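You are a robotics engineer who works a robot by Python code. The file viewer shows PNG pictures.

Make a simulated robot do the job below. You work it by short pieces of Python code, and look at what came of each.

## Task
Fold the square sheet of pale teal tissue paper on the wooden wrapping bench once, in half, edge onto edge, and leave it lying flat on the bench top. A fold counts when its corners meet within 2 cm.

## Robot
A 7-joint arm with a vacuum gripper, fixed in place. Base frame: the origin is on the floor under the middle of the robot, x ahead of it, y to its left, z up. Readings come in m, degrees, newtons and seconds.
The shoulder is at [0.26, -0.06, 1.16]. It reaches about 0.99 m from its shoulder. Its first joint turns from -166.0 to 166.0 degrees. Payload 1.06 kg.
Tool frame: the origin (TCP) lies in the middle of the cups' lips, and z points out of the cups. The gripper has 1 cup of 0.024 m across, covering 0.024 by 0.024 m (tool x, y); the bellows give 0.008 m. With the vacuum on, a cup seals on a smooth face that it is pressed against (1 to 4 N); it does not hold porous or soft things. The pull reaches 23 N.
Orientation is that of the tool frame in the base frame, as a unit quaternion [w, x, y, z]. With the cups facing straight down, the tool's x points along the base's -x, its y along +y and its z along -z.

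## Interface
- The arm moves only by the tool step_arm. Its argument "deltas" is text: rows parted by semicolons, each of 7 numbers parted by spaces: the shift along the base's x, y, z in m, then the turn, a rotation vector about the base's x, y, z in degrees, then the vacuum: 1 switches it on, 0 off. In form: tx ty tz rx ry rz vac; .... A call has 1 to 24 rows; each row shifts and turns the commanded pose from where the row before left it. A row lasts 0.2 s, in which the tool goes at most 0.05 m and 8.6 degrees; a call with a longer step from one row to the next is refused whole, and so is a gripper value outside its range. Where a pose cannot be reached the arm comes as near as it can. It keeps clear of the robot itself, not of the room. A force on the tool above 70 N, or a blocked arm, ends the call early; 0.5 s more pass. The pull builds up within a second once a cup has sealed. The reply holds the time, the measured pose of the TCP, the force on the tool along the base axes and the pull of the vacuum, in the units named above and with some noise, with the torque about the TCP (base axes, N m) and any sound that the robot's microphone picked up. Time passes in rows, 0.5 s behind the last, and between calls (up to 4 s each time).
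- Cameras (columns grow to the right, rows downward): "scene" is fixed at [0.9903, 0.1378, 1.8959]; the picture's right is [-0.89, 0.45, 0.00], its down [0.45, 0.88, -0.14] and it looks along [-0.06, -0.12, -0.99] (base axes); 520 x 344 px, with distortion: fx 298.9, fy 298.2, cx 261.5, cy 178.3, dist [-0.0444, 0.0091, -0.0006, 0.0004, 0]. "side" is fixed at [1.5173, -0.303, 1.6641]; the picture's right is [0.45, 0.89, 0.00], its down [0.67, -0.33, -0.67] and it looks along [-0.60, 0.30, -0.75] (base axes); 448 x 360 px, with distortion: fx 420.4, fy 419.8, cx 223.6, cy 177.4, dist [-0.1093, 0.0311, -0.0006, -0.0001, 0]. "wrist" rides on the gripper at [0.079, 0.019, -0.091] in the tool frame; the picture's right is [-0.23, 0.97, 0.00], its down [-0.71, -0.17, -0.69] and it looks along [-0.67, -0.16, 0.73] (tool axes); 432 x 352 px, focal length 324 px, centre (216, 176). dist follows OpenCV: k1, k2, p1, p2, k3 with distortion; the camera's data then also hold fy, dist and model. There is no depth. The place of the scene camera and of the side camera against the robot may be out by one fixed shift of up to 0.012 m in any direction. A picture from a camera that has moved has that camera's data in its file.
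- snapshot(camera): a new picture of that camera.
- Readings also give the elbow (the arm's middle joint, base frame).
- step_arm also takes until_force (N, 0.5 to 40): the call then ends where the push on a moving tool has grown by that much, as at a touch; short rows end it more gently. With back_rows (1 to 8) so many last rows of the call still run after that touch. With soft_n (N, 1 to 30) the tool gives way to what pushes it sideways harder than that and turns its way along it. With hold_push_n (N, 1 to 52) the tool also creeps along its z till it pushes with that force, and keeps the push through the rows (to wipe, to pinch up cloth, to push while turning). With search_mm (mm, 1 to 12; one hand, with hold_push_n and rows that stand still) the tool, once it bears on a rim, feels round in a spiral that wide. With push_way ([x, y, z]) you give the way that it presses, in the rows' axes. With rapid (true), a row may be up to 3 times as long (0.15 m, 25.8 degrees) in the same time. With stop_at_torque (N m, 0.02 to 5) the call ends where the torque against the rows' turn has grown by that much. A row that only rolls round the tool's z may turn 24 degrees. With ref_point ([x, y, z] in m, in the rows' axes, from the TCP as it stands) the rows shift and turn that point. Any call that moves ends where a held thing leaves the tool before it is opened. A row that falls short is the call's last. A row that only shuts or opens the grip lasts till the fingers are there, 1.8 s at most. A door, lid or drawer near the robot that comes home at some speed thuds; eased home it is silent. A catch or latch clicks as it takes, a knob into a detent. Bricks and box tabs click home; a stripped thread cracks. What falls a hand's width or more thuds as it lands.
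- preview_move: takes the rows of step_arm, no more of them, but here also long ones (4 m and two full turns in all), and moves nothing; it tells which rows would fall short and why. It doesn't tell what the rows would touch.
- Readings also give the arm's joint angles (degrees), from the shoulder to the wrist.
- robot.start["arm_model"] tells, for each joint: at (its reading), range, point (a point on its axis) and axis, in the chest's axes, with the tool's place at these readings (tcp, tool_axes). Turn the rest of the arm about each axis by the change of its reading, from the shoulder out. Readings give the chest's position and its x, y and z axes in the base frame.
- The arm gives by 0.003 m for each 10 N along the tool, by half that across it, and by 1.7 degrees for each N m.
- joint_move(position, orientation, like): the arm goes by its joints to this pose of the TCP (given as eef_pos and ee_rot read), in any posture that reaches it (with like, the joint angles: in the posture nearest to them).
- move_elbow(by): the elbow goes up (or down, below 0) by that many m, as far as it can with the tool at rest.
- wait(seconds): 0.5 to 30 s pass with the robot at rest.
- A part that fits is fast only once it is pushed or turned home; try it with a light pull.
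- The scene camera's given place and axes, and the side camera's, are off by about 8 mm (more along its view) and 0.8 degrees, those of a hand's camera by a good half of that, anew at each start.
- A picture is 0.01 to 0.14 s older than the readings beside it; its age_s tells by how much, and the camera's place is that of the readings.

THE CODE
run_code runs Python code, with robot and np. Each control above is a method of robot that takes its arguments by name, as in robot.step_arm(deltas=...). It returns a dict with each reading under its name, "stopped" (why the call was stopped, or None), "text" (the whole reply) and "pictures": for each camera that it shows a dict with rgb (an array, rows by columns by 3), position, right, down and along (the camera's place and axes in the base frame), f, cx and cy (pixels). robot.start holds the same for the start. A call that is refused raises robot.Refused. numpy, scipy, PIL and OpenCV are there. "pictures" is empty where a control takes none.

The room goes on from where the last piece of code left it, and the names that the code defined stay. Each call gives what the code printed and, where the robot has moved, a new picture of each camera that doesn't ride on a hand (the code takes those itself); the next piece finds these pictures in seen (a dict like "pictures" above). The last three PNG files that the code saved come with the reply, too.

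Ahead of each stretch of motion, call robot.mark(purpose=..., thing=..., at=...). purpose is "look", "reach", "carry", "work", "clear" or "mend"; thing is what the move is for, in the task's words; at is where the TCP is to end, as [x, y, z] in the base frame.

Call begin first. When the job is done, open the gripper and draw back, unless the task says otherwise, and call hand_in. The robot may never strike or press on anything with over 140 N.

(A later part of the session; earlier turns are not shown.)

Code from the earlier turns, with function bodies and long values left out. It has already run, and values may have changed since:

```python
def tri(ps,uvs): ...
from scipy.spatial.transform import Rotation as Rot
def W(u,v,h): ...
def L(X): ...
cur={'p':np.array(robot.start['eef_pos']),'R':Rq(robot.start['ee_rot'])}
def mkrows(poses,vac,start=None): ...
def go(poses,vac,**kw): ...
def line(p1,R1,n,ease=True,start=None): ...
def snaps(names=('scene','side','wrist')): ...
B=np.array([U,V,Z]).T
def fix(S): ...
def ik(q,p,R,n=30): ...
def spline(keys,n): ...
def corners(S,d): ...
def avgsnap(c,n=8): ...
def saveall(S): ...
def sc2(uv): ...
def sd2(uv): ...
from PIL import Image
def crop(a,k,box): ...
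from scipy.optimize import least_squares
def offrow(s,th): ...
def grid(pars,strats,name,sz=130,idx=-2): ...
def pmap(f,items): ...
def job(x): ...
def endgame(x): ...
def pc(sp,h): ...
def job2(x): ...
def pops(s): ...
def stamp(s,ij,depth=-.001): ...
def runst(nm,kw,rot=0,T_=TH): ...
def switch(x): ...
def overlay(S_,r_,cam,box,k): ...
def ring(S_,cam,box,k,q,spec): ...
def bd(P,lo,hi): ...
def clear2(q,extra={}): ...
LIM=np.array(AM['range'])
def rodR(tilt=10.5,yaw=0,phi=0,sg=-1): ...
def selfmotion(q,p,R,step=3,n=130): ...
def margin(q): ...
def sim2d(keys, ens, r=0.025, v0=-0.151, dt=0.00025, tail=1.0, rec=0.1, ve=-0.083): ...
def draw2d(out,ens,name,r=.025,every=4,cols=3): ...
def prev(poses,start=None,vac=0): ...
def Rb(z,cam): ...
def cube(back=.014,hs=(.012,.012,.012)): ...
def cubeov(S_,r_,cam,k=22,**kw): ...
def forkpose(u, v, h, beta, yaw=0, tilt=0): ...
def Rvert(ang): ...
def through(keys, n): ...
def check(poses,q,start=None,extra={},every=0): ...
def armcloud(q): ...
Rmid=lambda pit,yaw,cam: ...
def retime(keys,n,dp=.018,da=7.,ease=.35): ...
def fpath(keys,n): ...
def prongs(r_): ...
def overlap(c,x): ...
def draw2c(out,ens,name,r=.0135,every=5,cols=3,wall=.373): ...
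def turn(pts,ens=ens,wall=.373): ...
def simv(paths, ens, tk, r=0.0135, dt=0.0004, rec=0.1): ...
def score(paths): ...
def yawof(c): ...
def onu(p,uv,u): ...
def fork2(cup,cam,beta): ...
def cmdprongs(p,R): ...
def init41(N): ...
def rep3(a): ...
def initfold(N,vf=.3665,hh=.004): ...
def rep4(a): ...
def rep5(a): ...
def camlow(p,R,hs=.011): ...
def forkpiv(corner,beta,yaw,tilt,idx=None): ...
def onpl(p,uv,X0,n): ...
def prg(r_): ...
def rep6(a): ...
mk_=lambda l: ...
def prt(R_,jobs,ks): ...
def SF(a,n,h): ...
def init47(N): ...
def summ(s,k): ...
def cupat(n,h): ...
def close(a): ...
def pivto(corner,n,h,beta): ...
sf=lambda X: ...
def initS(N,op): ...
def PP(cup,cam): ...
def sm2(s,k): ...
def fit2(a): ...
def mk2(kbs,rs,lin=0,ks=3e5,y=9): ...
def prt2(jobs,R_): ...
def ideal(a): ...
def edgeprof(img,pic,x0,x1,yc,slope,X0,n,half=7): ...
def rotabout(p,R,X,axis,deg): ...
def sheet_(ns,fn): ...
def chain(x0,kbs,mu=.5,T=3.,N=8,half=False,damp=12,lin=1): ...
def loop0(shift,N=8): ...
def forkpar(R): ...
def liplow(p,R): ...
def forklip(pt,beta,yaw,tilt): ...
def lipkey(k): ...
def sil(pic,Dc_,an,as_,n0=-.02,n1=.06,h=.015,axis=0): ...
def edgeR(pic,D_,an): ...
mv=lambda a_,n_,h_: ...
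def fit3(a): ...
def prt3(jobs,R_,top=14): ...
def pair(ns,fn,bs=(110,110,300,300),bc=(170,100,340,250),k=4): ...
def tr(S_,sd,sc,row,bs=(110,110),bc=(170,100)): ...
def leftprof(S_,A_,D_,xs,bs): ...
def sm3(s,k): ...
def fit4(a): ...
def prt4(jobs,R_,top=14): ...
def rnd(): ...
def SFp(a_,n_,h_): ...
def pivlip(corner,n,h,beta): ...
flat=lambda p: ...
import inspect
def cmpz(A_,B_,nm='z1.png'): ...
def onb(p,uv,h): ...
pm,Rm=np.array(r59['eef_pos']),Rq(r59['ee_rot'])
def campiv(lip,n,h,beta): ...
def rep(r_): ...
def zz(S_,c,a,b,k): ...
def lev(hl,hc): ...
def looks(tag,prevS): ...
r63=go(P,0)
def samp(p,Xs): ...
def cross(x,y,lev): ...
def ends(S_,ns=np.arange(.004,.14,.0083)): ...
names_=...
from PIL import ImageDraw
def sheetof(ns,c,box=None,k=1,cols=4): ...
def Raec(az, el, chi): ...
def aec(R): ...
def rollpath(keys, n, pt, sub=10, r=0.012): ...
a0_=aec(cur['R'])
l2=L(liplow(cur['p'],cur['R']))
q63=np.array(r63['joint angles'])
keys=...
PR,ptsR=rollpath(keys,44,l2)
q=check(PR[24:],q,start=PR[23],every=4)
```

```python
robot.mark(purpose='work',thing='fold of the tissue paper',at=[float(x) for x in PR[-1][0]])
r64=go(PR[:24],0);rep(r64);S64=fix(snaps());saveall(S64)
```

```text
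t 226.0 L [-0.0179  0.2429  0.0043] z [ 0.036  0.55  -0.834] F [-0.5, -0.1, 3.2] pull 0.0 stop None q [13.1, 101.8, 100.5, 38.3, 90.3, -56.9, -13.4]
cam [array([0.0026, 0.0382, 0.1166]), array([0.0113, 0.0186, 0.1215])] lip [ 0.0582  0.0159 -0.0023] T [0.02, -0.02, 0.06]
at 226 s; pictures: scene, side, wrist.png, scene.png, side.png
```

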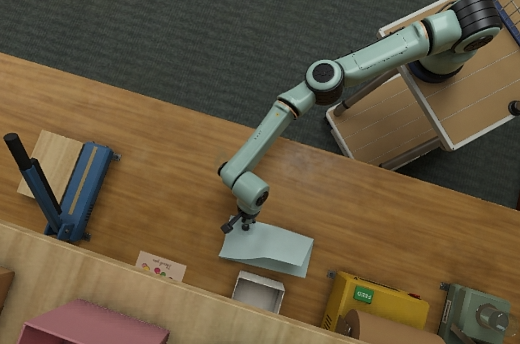

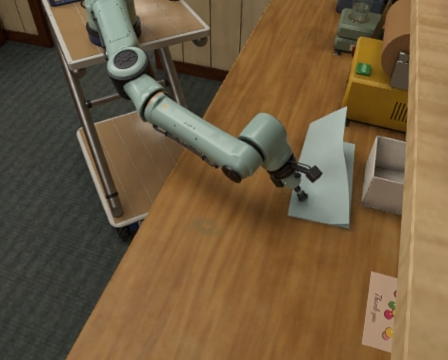

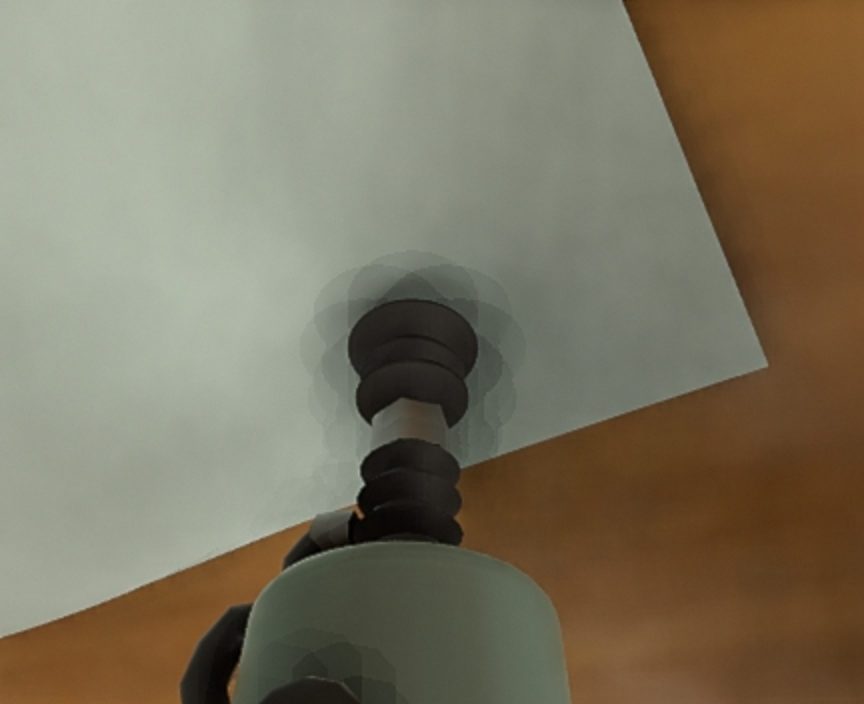

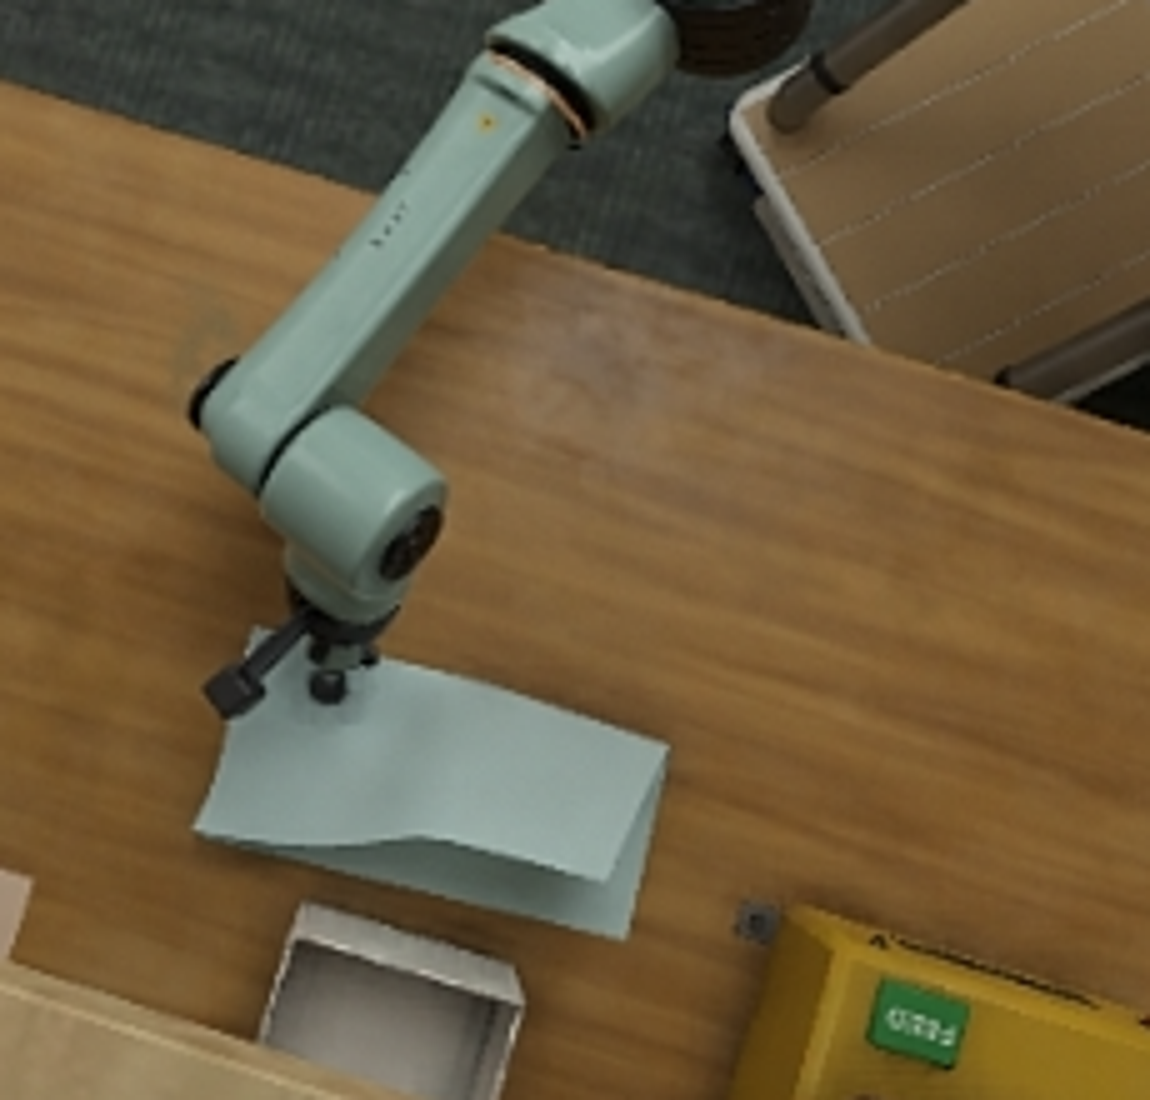

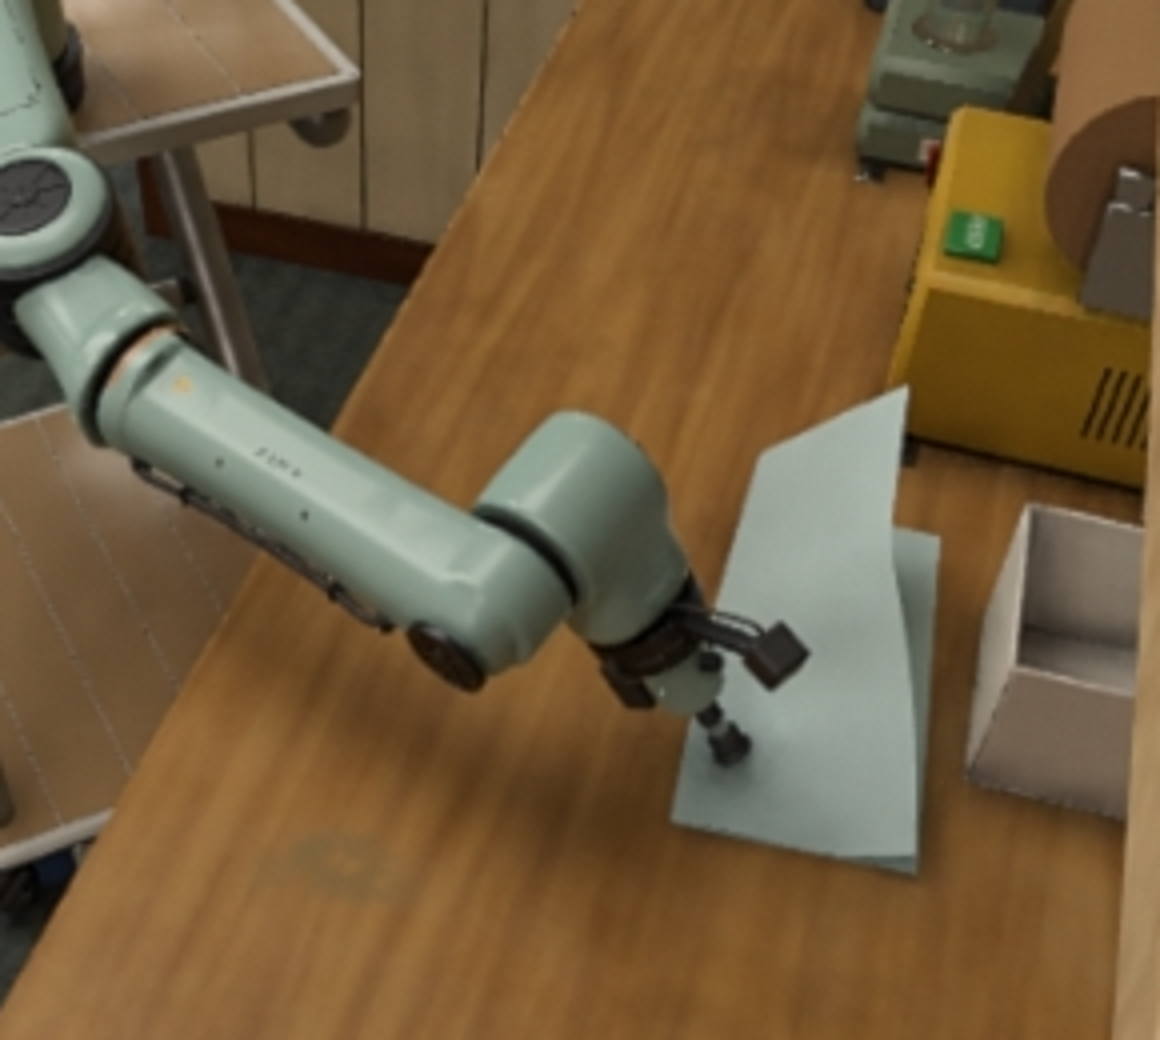

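```python
Sh={c:avgsnap(c,12) for c in ('side','scene')}
Image.fromarray(zz(Sh,'side',(620,360),(980,900),9)).save('z1.png')
Image.fromarray(zz(Sh,'scene',(160,600),(700,960),11)).save('z2.png')
cs_=corners(Sh,{'A':((194,829),(918,855)),'B':((607,880),(906,385)),'C':((627,938),(941,538)),'fR':((668,745),(762,455))})
print({k:sf(v) for k,v in cs_.items()});print('fL',sf(onb(Sh['side'],sd2((672,822)),0.001)),'D',sf(onb(Sh['side'],sd2((916,874)),0.0)))
X,rr=tri([S64['wrist'],Sh['side']],[np.array((767,366))/2-.25,sd2((672,822))]);print(sf(L(X)),rr)
```

```text
A [-0.0697  0.3516  0.0201] [0.0013 0.0013]
B [0.1662 0.2865 0.1491] [0.0003 0.0003]
C [ 0.2148  0.3365 -0.0029] [0.0012 0.0012]
fR [0.1957 0.21   0.0482] [0.0011 0.0011]
{'A': array([-0.0053,  0.1285,  0.0201]), 'B': array([0.2362, 0.0888, 0.1491]), 'C': array([ 0.2792,  0.1437, -0.0029]), 'fR': array([0.2737, 0.0159, 0.0482])}
fL [ 0.0021 -0.0043  0.001 ] D [-0.003   0.1334  0.    ]
[ 0.0032 -0.0048  0.0001] [np.float64(0.0006188153315029168), np.float64(0.0006188153315025894)]
at 226 s; pictures: z1.png, z2.png
```

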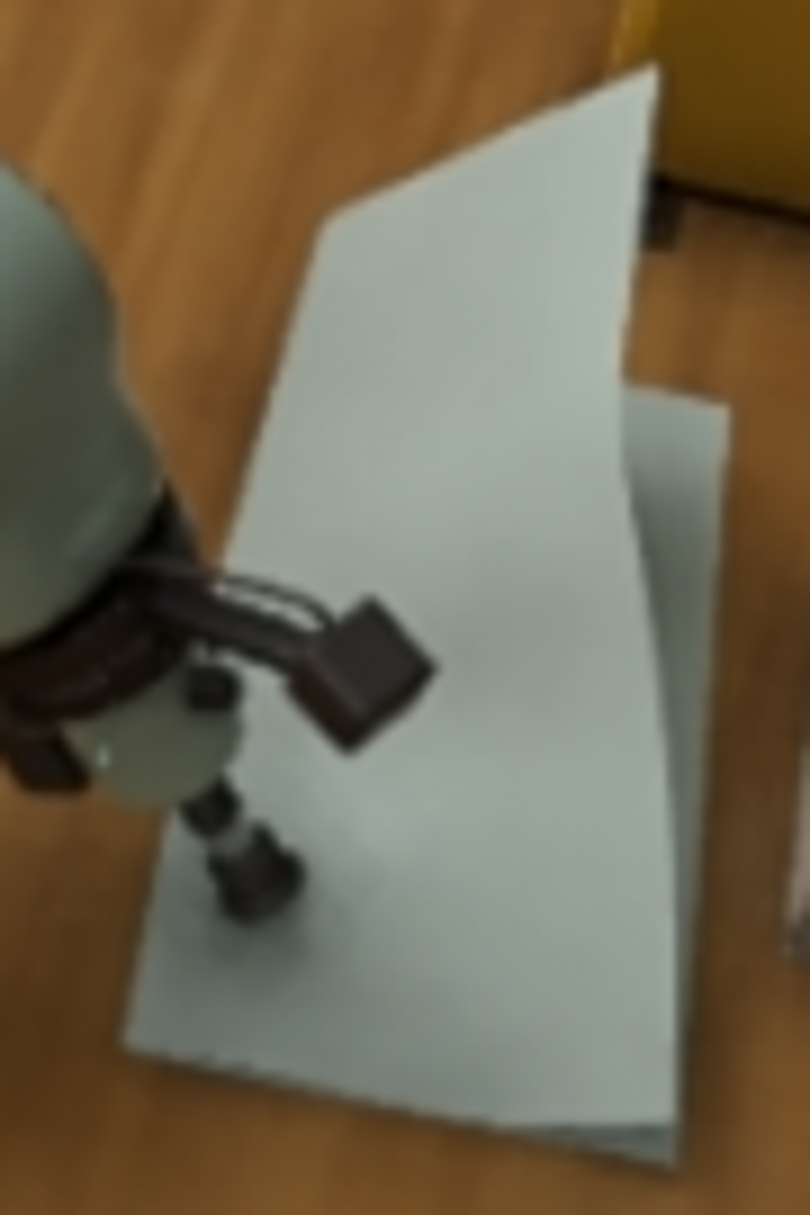

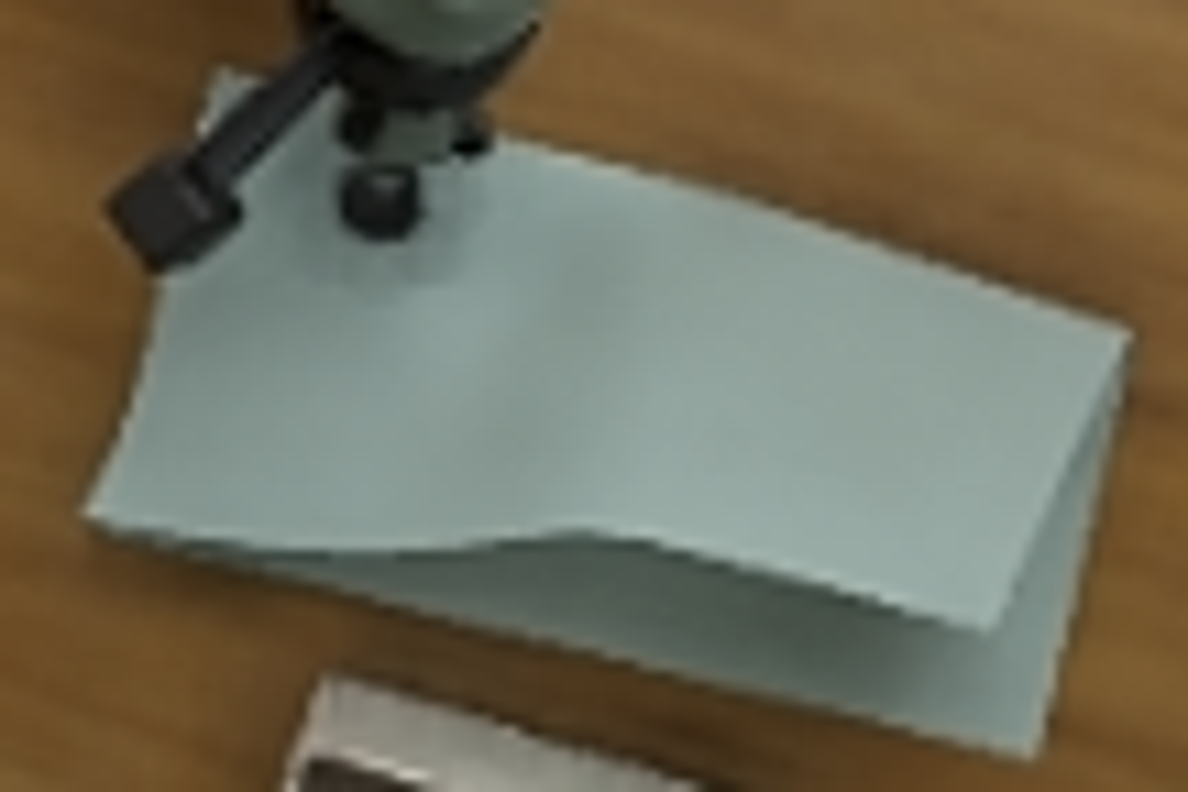

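```python
Dn=SFp(-.003,.1345,0);Dc=Dn;an=np.radians(-4.1);ea=np.array([np.cos(an),np.sin(an),0]);en_=np.array([-np.sin(an),np.cos(an),0])
print(sf(cs_['C']),sf(L(X)));rep(r64)
a1_=aec(cur['R']);l3=L(liplow(cur['p'],cur['R']));print(a1_,l3)
c0=a1_[2]-360 if a1_[2]>0 else a1_[2]
keys=[(0,a1_[0],a1_[1],c0,l3[2]),(8,86,56,-135,-.0035),(16,90,55,-70,-.003),(20,100,53,-48,-.0025),(23,112,51,-40,-.002)]
PB,ptsB=rollpath(keys,24,l3)
print([sf(x)[:2] for x in ptsB[3::4]]);q=check(PB,np.array(r64['joint angles']),every=4);print([sf(camlow(*p_)[0]) for p_ in PB[7::4]]);print(prev(PB)['text'],forkpar(PB[-1][1]))
```

```text
[ 0.2824  0.1393 -0.0029] [0.0013 0.0005 0.0001]
cam [array([0.0022, 0.0436, 0.1166]), array([0.0102, 0.0237, 0.1215])] lip [ 0.057   0.0193 -0.0023] T [0.02, -0.02, 0.06]
[ 86.56798335  56.         164.30689042] [-0.01774204  0.23319385 -0.003995  ]
[array([0.0638, 0.0197]), array([0.0699, 0.0197]), array([0.0767, 0.0198]), array([0.0832, 0.02  ]), array([0.088 , 0.0205]), array([0.0902, 0.0212])]
    0 q [ 13 102 101  38  90 -56 -21] elbow [ 0.08 -0.22  0.18] wrist [-0.023  0.133  0.167] fore-end [-0.083  0.108  0.148]
    4 q [ 13 102 100  39  90 -56 -49] elbow [ 0.08 -0.22  0.18] wrist [-0.017  0.132  0.167] fore-end [-0.079  0.109  0.149]
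    8 q [ 14 102 100  41  89 -56 -77] elbow [ 0.08 -0.23  0.18] wrist [-0.011  0.132  0.167] fore-end [-0.073  0.11   0.15 ]
    12 q [  15  102   99   44   88  -55 -106] elbow [ 0.07 -0.23  0.18] wrist [-0.002  0.13   0.167] fore-end [-0.065  0.111  0.152]
    16 q [  16  102   97   47   86  -53 -129] elbow [ 0.07 -0.23  0.18] wrist [0.01  0.128 0.166] fore-end [-0.055  0.111  0.155]
    20 q [  17  100   93   53   79  -50 -131] elbow [ 0.06 -0.24  0.19] wrist [0.033 0.124 0.163] fore-end [-0.034  0.113  0.164]
step 0.002 8.0 margin 16 dq 8 err 0.0000 {'bench': (-0.004, 'tool', 0), 'cart': (0.106, 'upper', 0), 'box': (0.107, 'cam', 2), 'disp': (0.185, 'cam', 23), 'shelf': (0.146, 'cam', 2)} 
   q [  17   97   89   57   70  -49 -117] elbow [ 0.06 -0.24  0.21] wrist [0.058 0.125 0.159] fore-end [-0.008  0.121  0.176]
[array([0.1236, 0.0437, 0.1159]), array([0.1621, 0.0115, 0.0937]), array([ 0.1769, -0.0251,  0.066 ]), array([ 0.1804, -0.0427,  0.0444]), array([ 0.1915, -0.0334,  0.0324])]
every row is in reach [ 57.61147525 -33.33881229  19.15858057]
at 226 s; pictures: scene, side
```

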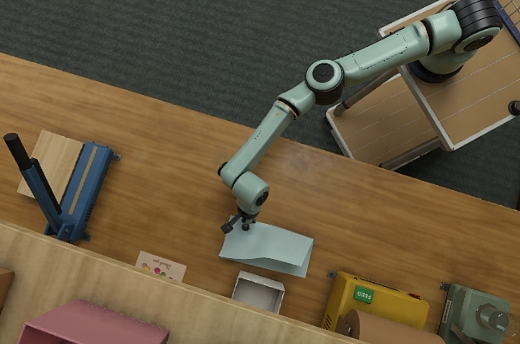

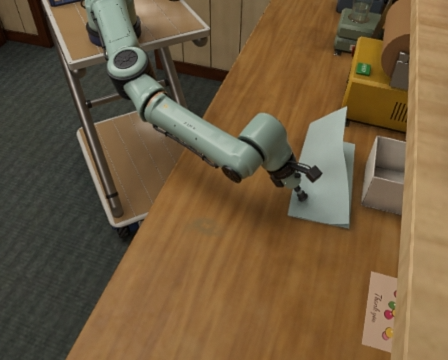

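```python
lipE=SFp(.089,.021,-.002)
kE=campiv(lipE,.014,.068,56);aE=aec(forklip(kE[:3],*kE[3:])[1]);print(np.round(kE,3),aE)
kF=campiv(lipE,.024,.004,56);print(aec(forklip(kF[:3],*kF[3:])[1]))
keys=[(0,a1_[0],a1_[1],c0,l3[2]),(8,87,57,-133,-.0035),(15,95,59,-78,-.003),(19,112,60,aE[2]-6,-.0025),(23,*aE,-.002)]
PB,ptsB=rollpath(keys,24,l3)
print([sf(x)[:2] for x in ptsB[3::4]]);q=check(PB,np.array(r64['joint angles']),every=4);print([sf(camlow(*p_)[0]) for p_ in PB[7::4]]);t_=prev(PB)['text'];print(t_)
```

```text
[ 0.013  0.232 -0.002 56.    -9.45  31.705] [123.00725266  59.57387666 -56.43575431]
[148.6576978   37.78662919 -31.33098052]
[array([0.0641, 0.0197]), array([0.0704, 0.0198]), array([0.0772, 0.0201]), array([0.0827, 0.0207]), array([0.0856, 0.0215]), array([0.0866, 0.0221])]
    0 q [ 13 102 101  38  90 -56 -21] elbow [ 0.08 -0.22  0.18] wrist [-0.022  0.133  0.167] fore-end [-0.083  0.109  0.149]
    4 q [ 13 102 100  39  90 -56 -49] elbow [ 0.08 -0.22  0.18] wrist [-0.016  0.134  0.168] fore-end [-0.077  0.111  0.151]
    8 q [ 13 102  99  41  89 -57 -77] elbow [ 0.08 -0.22  0.18] wrist [-0.008  0.135  0.169] fore-end [-0.071  0.114  0.154]
    12 q [  13  101   97   43   87  -57 -103] elbow [ 0.08 -0.22  0.19] wrist [0.005 0.138 0.171] fore-end [-0.06   0.119  0.16 ]
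    16 q [  13   99   94   45   83  -56 -113] elbow [ 0.08 -0.22  0.2 ] wrist [0.023 0.143 0.174] fore-end [-0.043  0.128  0.171]
    20 q [  12   96   90   47   76  -57 -101] elbow [ 0.08 -0.21  0.22] wrist [0.049 0.153 0.175] fore-end [-0.017  0.143  0.186]
step 0.002 7.8 margin 16 dq 8 err 0.0000 {'bench': (-0.004, 'tool', 0), 'cart': (0.106, 'upper', 0), 'box': (0.105, 'cam', 4), 'disp': (0.163, 'cam', 23), 'shelf': (0.146, 'cam', 1)} 
   q [ 11  95  88  48  73 -58 -94] elbow [ 0.08 -0.21  0.22] wrist [0.06  0.158 0.175] fore-end [-0.005  0.15   0.192]
[array([0.1262, 0.0452, 0.1145]), array([0.1641, 0.0164, 0.0921]), array([ 0.1801, -0.0064,  0.0709]), array([0.1897, 0.0051, 0.061 ]), array([0.1936, 0.0166, 0.0568])]
every row is in reach
at 226 s; pictures: scene, side
```

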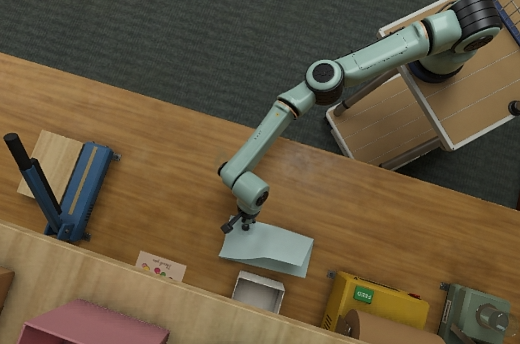

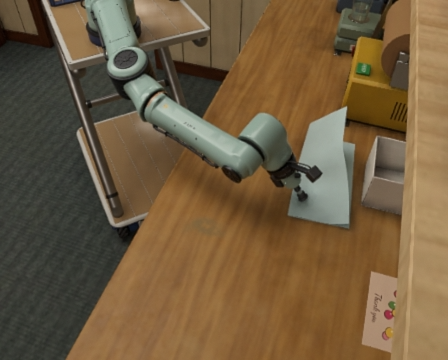

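```python
robot.mark(purpose='work',thing='fold of the tissue paper',at=[float(x) for x in PB[-1][0]])
r65=go(PB,0);rep(r65);S65=fix(snaps());saveall(S65)
```

```text
t 231.1 L [0.007  0.2424 0.0058] z [-0.28   0.429 -0.859] F [-0.8, 0.1, 1.1] pull 0.0 stop None q [11.4, 94.2, 87.0, 49.0, 73.4, -57.8, -92.4]
cam [array([0.1953, 0.017 , 0.0581]), array([0.1905, 0.0357, 0.0687])] lip [ 0.088   0.0225 -0.0003] T [-0.02, 0.01, 0.0]
at 231 s; pictures: scene, side, wrist.png, scene.png, side.png
```

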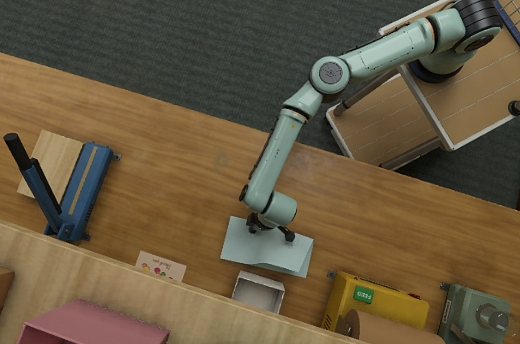

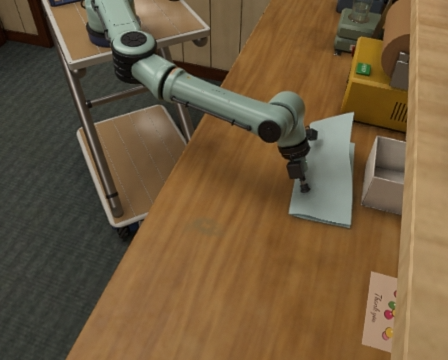

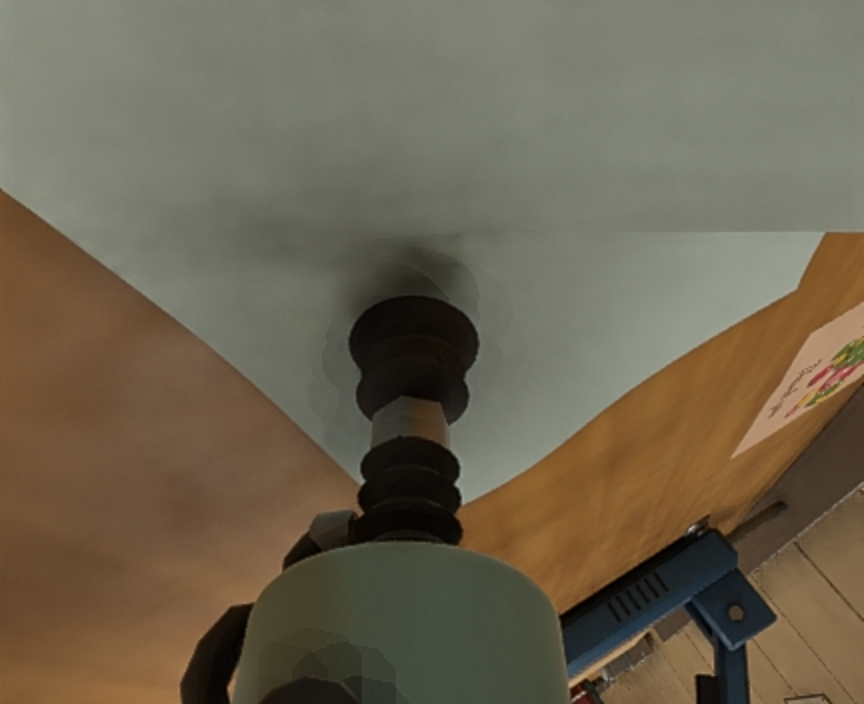

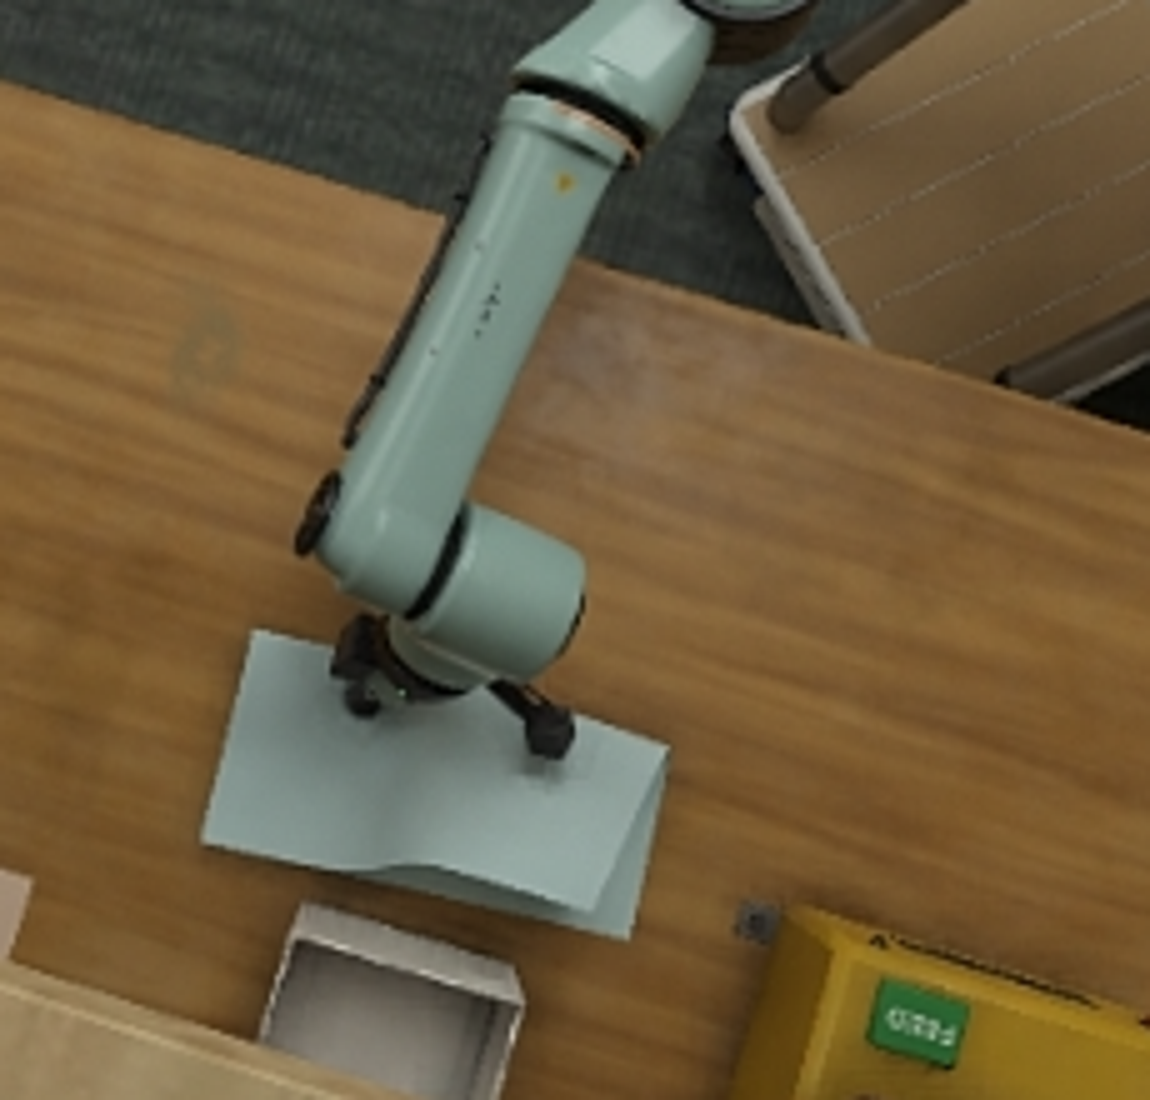

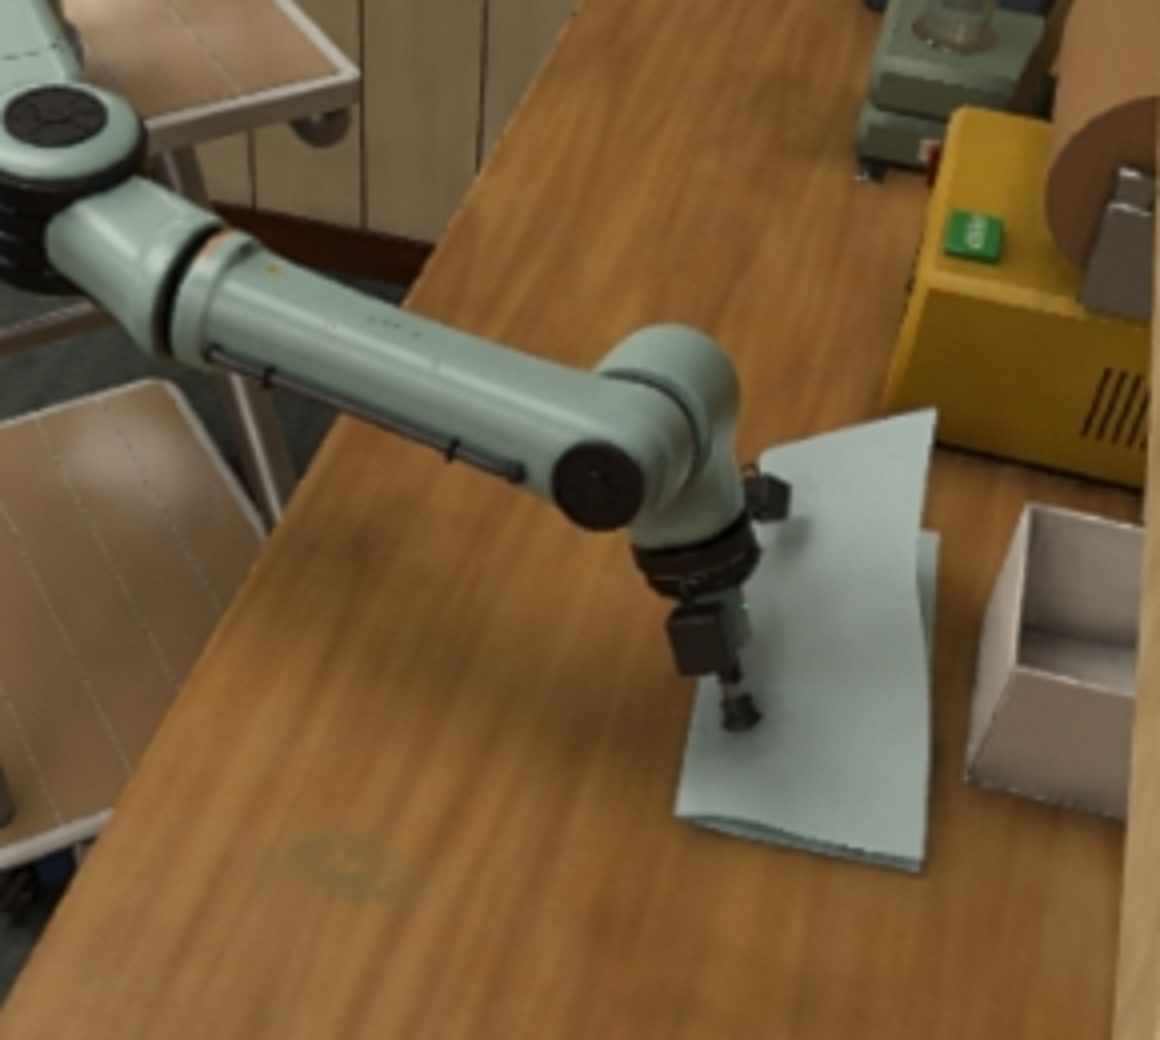

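```python
Si={c:avgsnap(c,14) for c in ('side','scene')}
Image.fromarray(zz(Si,'side',(920,460),(1160,860),12)).save('z1.png')
Image.fromarray(zz(Si,'scene',(220,860),(580,1100),16)).save('z2.png')
print([int(x) for x in sd2((920,460))],[int(x) for x in sc2((220,860))])
S0_=fix({c:robot.start['pictures'][c] for c in ('side','scene')})
Image.fromarray(np.hstack([zz(S0_,'side',(920,460),(1160,860),7),np.pad(zz(S0_,'scene',(220,860),(580,1100),10),((0,220),(0,0),(0,0)))])).save('z3.png')
```

```text
[349, 124] [223, 261]
at 232 s; pictures: z1.png, z2.png, z3.png
```

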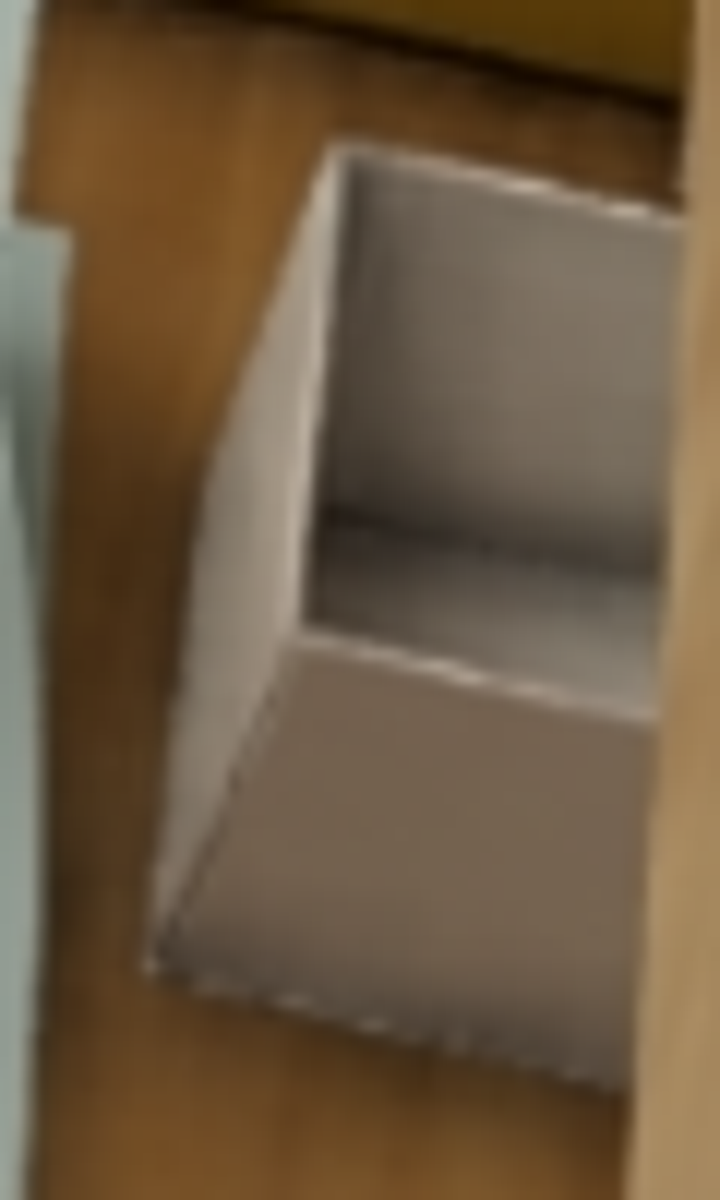

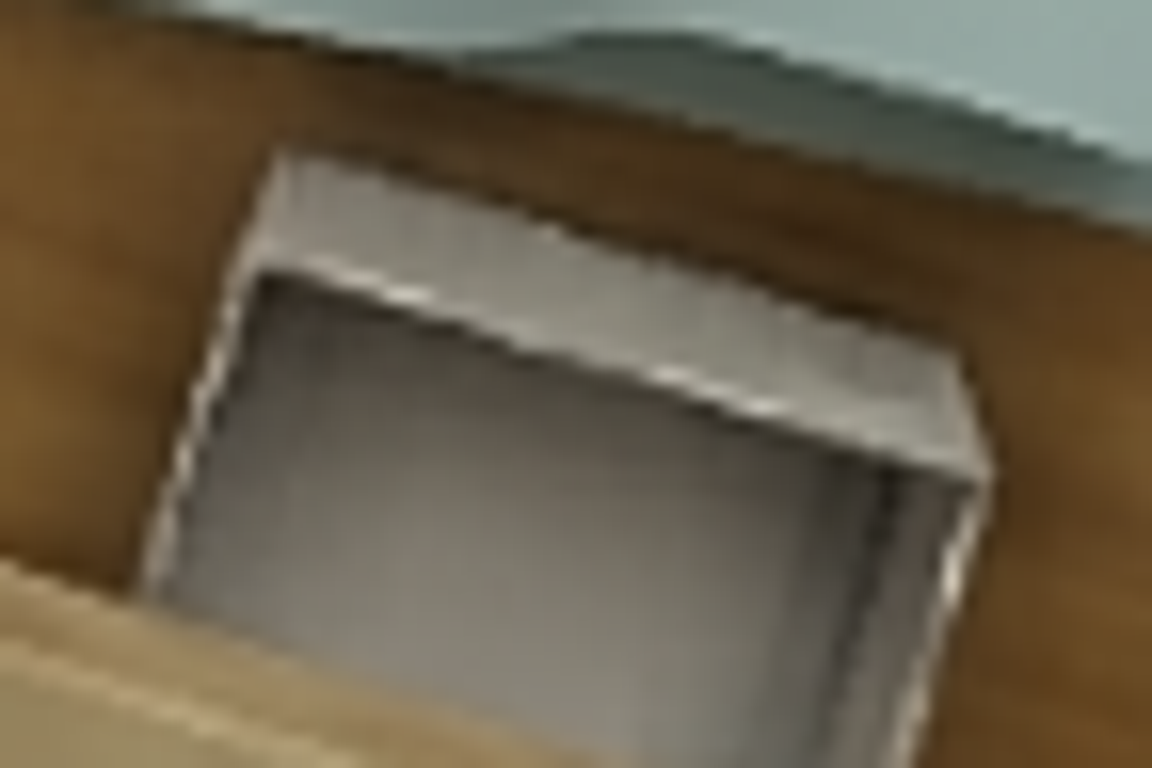

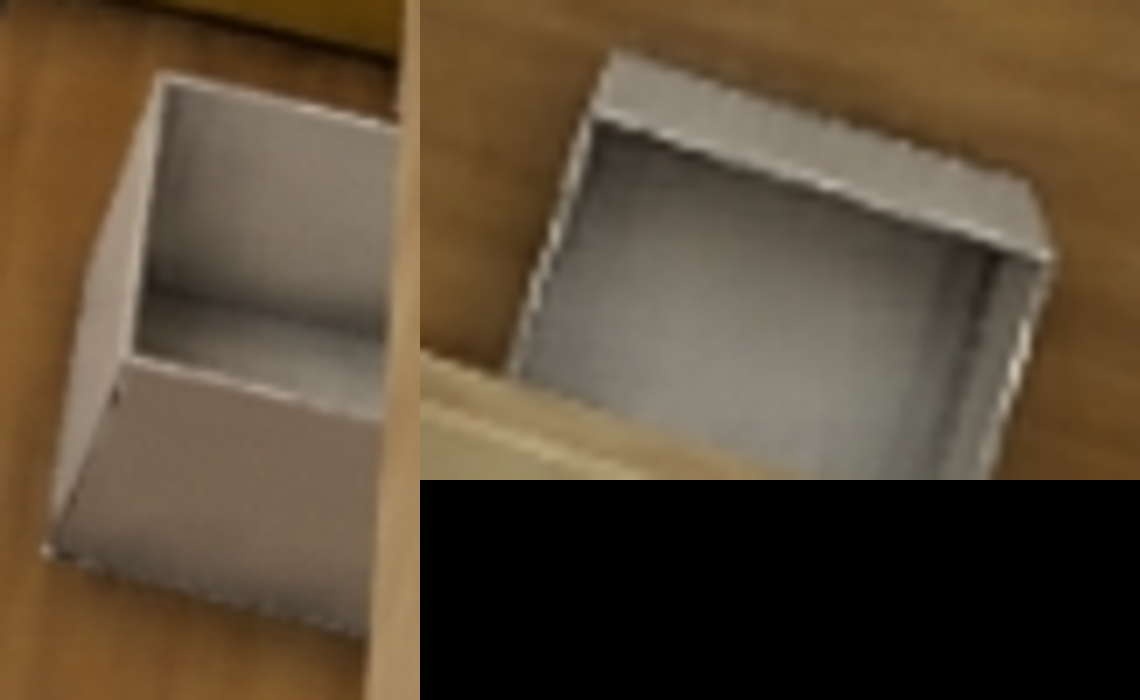

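```python
def tr2(S_,a,b): X,rr=tri([S_['scene'],S_['side']],[np.array(a),np.array(b)]);return L(X).round(4),np.round(rr[0],4)
f1=lambda x,y:np.array([x,y])/12+[349,124]-.5;f2=lambda x,y:np.array([x,y])/16+[223,261]-.5
for nm,a,b in (('topL',(243,252),(290,632)),('topR',(993,468),(337,142)),('botL',(278,148),(143,968))): print(nm,tr2(Si,f2(*a),f1(*b)))
print('botR',onb(Si['scene'],f2(955,350),0).round(4),'rimL far',onb(Si['scene'],f2(140,590),.097).round(4),'rimR far',onb(Si['scene'],f2(915,760),.097).round(4),onb(Si['side'],f1(655,718),.097).round(4))
g1=lambda x,y:np.array([x,y])/7+[349,124]-.5;g2=lambda x,y:np.array([x-420,y])/10+[223,261]-.5
for nm,a,b in (('topL',(587,108),(126,357)),('topR',(1055,252),(159,71)),('botL',(614,48),(41,551))): print('start',nm,tr2(S0_,g2(*a),g1(*b)))
cand=[]
for k in names_+['S64','S65']:
    w=globals()[k]['wrist']
    for pt in ((.015,.5,.05),(.15,.5,.05)):
        d=(W(*pt)-np.array(w['position']))@Rm(w)
        if d[2]>0 and abs(d[0]/d[2])<.68 and abs(d[1]/d[2])<.56: cand.append(k);print(k,pt,L(np.array(w['position'])).round(3),(324*d[:2]/d[2]+[216,176]).round());break
if cand: sheetof(cand[:12],'wrist').save('z1.png')
```

```text
topL (array([0.0097, 0.3758, 0.0995]), np.float64(0.0005))
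topR (array([0.1498, 0.3728, 0.0966]), np.float64(0.0005))
botL (array([0.0084, 0.3743, 0.0026]), np.float64(0.0007))
botR [0.1493 0.3722 0.    ] rimL far [0.0104 0.4389 0.097 ] rimR far [0.1514 0.4251 0.097 ] [0.0131 0.4414 0.097 ]
start topL (array([0.0096, 0.3617, 0.1   ]), np.float64(0.0))
start topR (array([0.1502, 0.36  , 0.0977]), np.float64(0.0001))
start botL (array([0.0102, 0.3596, 0.0018]), np.float64(0.0003))
at 232 s; pictures: none, as the robot has not moved
```

```python
cs_=corners(Si,{'A':((201,843),(922,857)),'B':((598,910),(935,408)),'C':((629,939),(939,533)),'fL':((252,630),(675,816)),'fR':((669,746),(762,455))})
print({k:sf(v) for k,v in cs_.items()})
l4=L(liplow(cur['p'],cur['R']));b0,y0,t0=forkpar(cur['R']);print(l4,b0,y0,t0)
keys=[(0,*l4,b0,y0,t0),(1,*campiv(l4,.034,.072,55)),(2,*campiv(l4,.052,.055,53)),(3,*campiv(l4,.060,.025,50)),(4,*campiv(l4,.061,.0045,48))]
print(np.round(keys,3))
P=[forklip(k[:3],*k[3:]) for k in spline(keys,12)]
q=check(P,np.array(r65['joint angles']),every=3);print([sf(x) for x in camlow(*P[-1])])
```

```text
A [-0.0635  0.3574  0.012 ] [0.0011 0.0011]
B [0.1685 0.3058 0.1356] [0.0003 0.0003]
C [0.2155 0.3352 0.0006] [0.0002 0.0002]
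fL [-0.0754  0.22    0.0059] [0.0004 0.0004]
fR [0.1966 0.2102 0.0475] [0.0008 0.0008]
{'A': array([0.0033, 0.1403, 0.012 ]), 'B': array([0.2383, 0.1054, 0.1356]), 'C': array([0.2831, 0.1381, 0.0006]), 'fL': array([0.0012, 0.0024, 0.0059]), 'fR': array([0.2732, 0.0121, 0.0475])}
[ 0.01117422  0.23361002 -0.002     ] 55.99999999999999 -9.449695270949691 31.70528545986249
[[ 0.     0.011  0.234 -0.002 56.    -9.45  31.705]
 [ 1.     0.011  0.234 -0.002 55.    -1.123 33.502]
 [ 2.     0.011  0.234 -0.002 53.     7.04  25.835]
 [ 3.     0.011  0.234 -0.002 50.    10.206 13.144]
 [ 4.     0.011  0.234 -0.002 48.    10.614  4.776]]
    0 q [ 11  94  87  47  74 -59 -91] elbow [ 0.09 -0.2   0.23] wrist [0.06  0.161 0.176] fore-end [-0.005  0.153  0.193]
    3 q [  9  93  85  48  70 -60 -78] elbow [ 0.09 -0.2   0.23] wrist [0.074 0.166 0.174] fore-end [0.01  0.161 0.198]
    6 q [  7  90  79  52  59 -63 -61] elbow [ 0.1  -0.18  0.25] wrist [0.112 0.172 0.157] fore-end [0.058 0.178 0.199]
    9 q [  4  88  73  56  48 -67 -49] elbow [ 0.12 -0.17  0.26] wrist [0.146 0.175 0.131] fore-end [0.106 0.191 0.185]
step 0.001 5.0 margin 24 dq 7 err 0.0000 {'bench': (-0.002, 'tool', 0), 'cart': (0.12, 'upper', 0), 'box': (0.094, 'cam', 9), 'disp': (0.126, 'wrist', 11), 'shelf': (0.119, 'fend', 8)} 
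   q [  3  88  70  57  44 -69 -45] elbow [ 0.12 -0.16  0.26] wrist [0.158 0.175 0.118] fore-end [0.125 0.194 0.175]
[array([0.2019, 0.0551, 0.0031]), array([0.2231, 0.061 , 0.0045]), array([0.1966, 0.0706, 0.0177])]
at 232 s; pictures: none, as the robot has not moved
```

```python
CB=cube(hs=(.011,)*3)
def lipfront(p,R,nrm=np.array([0,1.,0])):
    z=R.apply([0,0,1.]);d=B@nrm;d=d-z*(z@d);return p+.012*d/np.linalg.norm(d)
def pinpose(pin,beta,yaw,tilt,h=.0035):
    # corner 0 over pin (u,v); lowest housing corner at h
    p,R=forkpiv([pin[0],pin[1],0],beta,yaw,tilt);return p+(W(0,0,h)-W(0,0,camlow(p,R)[0,2])),R
def solveF(pin_u,cu,cv,ch,az,x0=(.27,50,-45,-25)):
    def f_(x):
        p,R=pinpose((pin_u,x[0]),*x[1:]);c=L(lipfront(p,R));return [c[0]-cu,c[1]-cv,c[2]-ch,1e-3*(aec(R)[0]-az)]
    s=least_squares(f_,x0,x_scale=[.01,5,5,5]);return s.x,np.abs(s.fun).max()
pin=L(P[-1][0]+P[-1][1].apply(CB[0]));print(pin)
qq=q.copy();st=P[-1]
for cu,cv,ch,az in ((.075,.362,.066,118),(.075,.374,.07,118),(.075,.382,.086,120),(.075,.39,.102,122),(.075,.398,.118,126)):
    x,e=solveF(pin[0],cu,cv,ch,az);ps=pinpose((pin[0],x[0]),*x[1:]);print(x.round(3),round(e,5),aec(ps[1]).round(1),camlow(*ps)[:2].round(3).tolist())
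    qq=check(line(*ps,8,False,st),qq,start=st);st=ps
```

```text
[0.15008681 0.26260291 0.0045    ]
[  0.246  73.238 -49.884 -16.869] 0.0 [118.   23.4  -4. ] [[0.15, 0.246, 0.003], [0.167, 0.258, 0.01]]
step 0.018 8.2 margin 31 dq 9 err 0.0000 {'bench': (-0.005, 'cam', 3), 'cart': (0.133, 'upper', 0), 'box': (0.01, 'tool', 7), 'disp': (0.112, 'cam', 3), 'shelf': (0.09, 'fend', 7)} 
   q [ -3  82  59  51  42 -29 -91] elbow [ 0.15 -0.14  0.3 ] wrist [0.153 0.194 0.138] fore-end [0.136 0.215 0.2  ]
[  0.261  71.966 -49.164 -18.608] 0.0 [118.   21.4  -4.9] [[0.15, 0.261, 0.003], [0.167, 0.273, 0.01]]
step 0.002 0.3 margin 35 dq 0 err 0.0000 {'bench': (0.005, 'cam', 0), 'cart': (0.139, 'upper', 5), 'box': (-0.002, 'tool', 7), 'disp': (0.116, 'wrist', 7), 'shelf': (0.084, 'fend', 7)} 
   q [ -4  83  60  48  40 -29 -89] elbow [ 0.16 -0.13  0.29] wrist [0.154 0.204 0.136] fore-end [0.138 0.224 0.199]
[  0.283  67.659 -44.898 -26.394] 0.0 [120.   12.9  -6.9] [[0.15, 0.283, 0.003], [0.167, 0.295, 0.011]]
step 0.003 1.1 margin 33 dq 3 err 0.0000 {'bench': (0.004, 'cam', 0), 'cart': (0.136, 'upper', 6), 'box': (-0.01, 'tool', 7), 'disp': (0.102, 'fend', 7), 'shelf': (0.084, 'fend', 0)} 
   q [ -5  85  64  51  21 -35 -73] elbow [ 0.16 -0.13  0.28] wrist [0.162 0.208 0.126] fore-end [0.165 0.227 0.191]
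[  0.314  58.554 -37.59  -35.623] 0.0 [122.    1.7 -11.6] [[0.15, 0.314, 0.003], [0.167, 0.324, 0.013]]
step 0.003 1.5 margin 30 dq 3 err 0.0000 {'bench': (0.004, 'cam', 0), 'cart': (0.13, 'upper', 7), 'box': (-0.013, 'tool', 3), 'disp': (0.076, 'fend', 7), 'shelf': (0.089, 'fend', 0)} 
   q [ -5  88  68  52   1 -43 -57] elbow [ 0.17 -0.13  0.26] wrist [0.17  0.216 0.107] fore-end [0.19  0.231 0.171]
[  0.363  35.924 -19.646 -47.52 ] 0.0 [126.  -16.5 -21.3] [[0.15, 0.363, 0.003], [0.153, 0.343, 0.012]]
step 0.003 2.6 margin 24 dq 4 err 0.0000 {'bench': (0.002, 'cam', 1), 'cart': (0.117, 'upper', 7), 'box': (-0.008, 'tool', 0), 'disp': (0.025, 'fend', 7), 'shelf': (0.103, 'fend', 0)} 
   q [-10  94  70  45 -23 -55 -34] elbow [ 0.2  -0.11  0.22] wrist [0.178 0.237 0.066] fore-end [0.219 0.247 0.12 ]
at 232 s; pictures: none, as the robot has not moved
```

```python
robot.mark(purpose='work',thing='flap of the tissue paper',at=[float(x) for x in P[-1][0]])
r66=go(P,0);rep(r66);S66=fix(snaps());saveall(S66)
```

```text
t 234.5 L [0.006  0.2365 0.0103] z [-0.773  0.314 -0.552] F [0.1, -0.2, 1.3] pull 0.1 stop None q [3.2, 87.4, 70.1, 57.7, 43.7, -69.7, -44.8]
cam [array([0.203 , 0.0554, 0.005 ]), array([0.2241, 0.0612, 0.0063])] lip [0.0875 0.0226 0.0003] T [0.03, 0.0, 0.0]
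at 234 s; pictures: scene, side, wrist.png, scene.png, side.png
```

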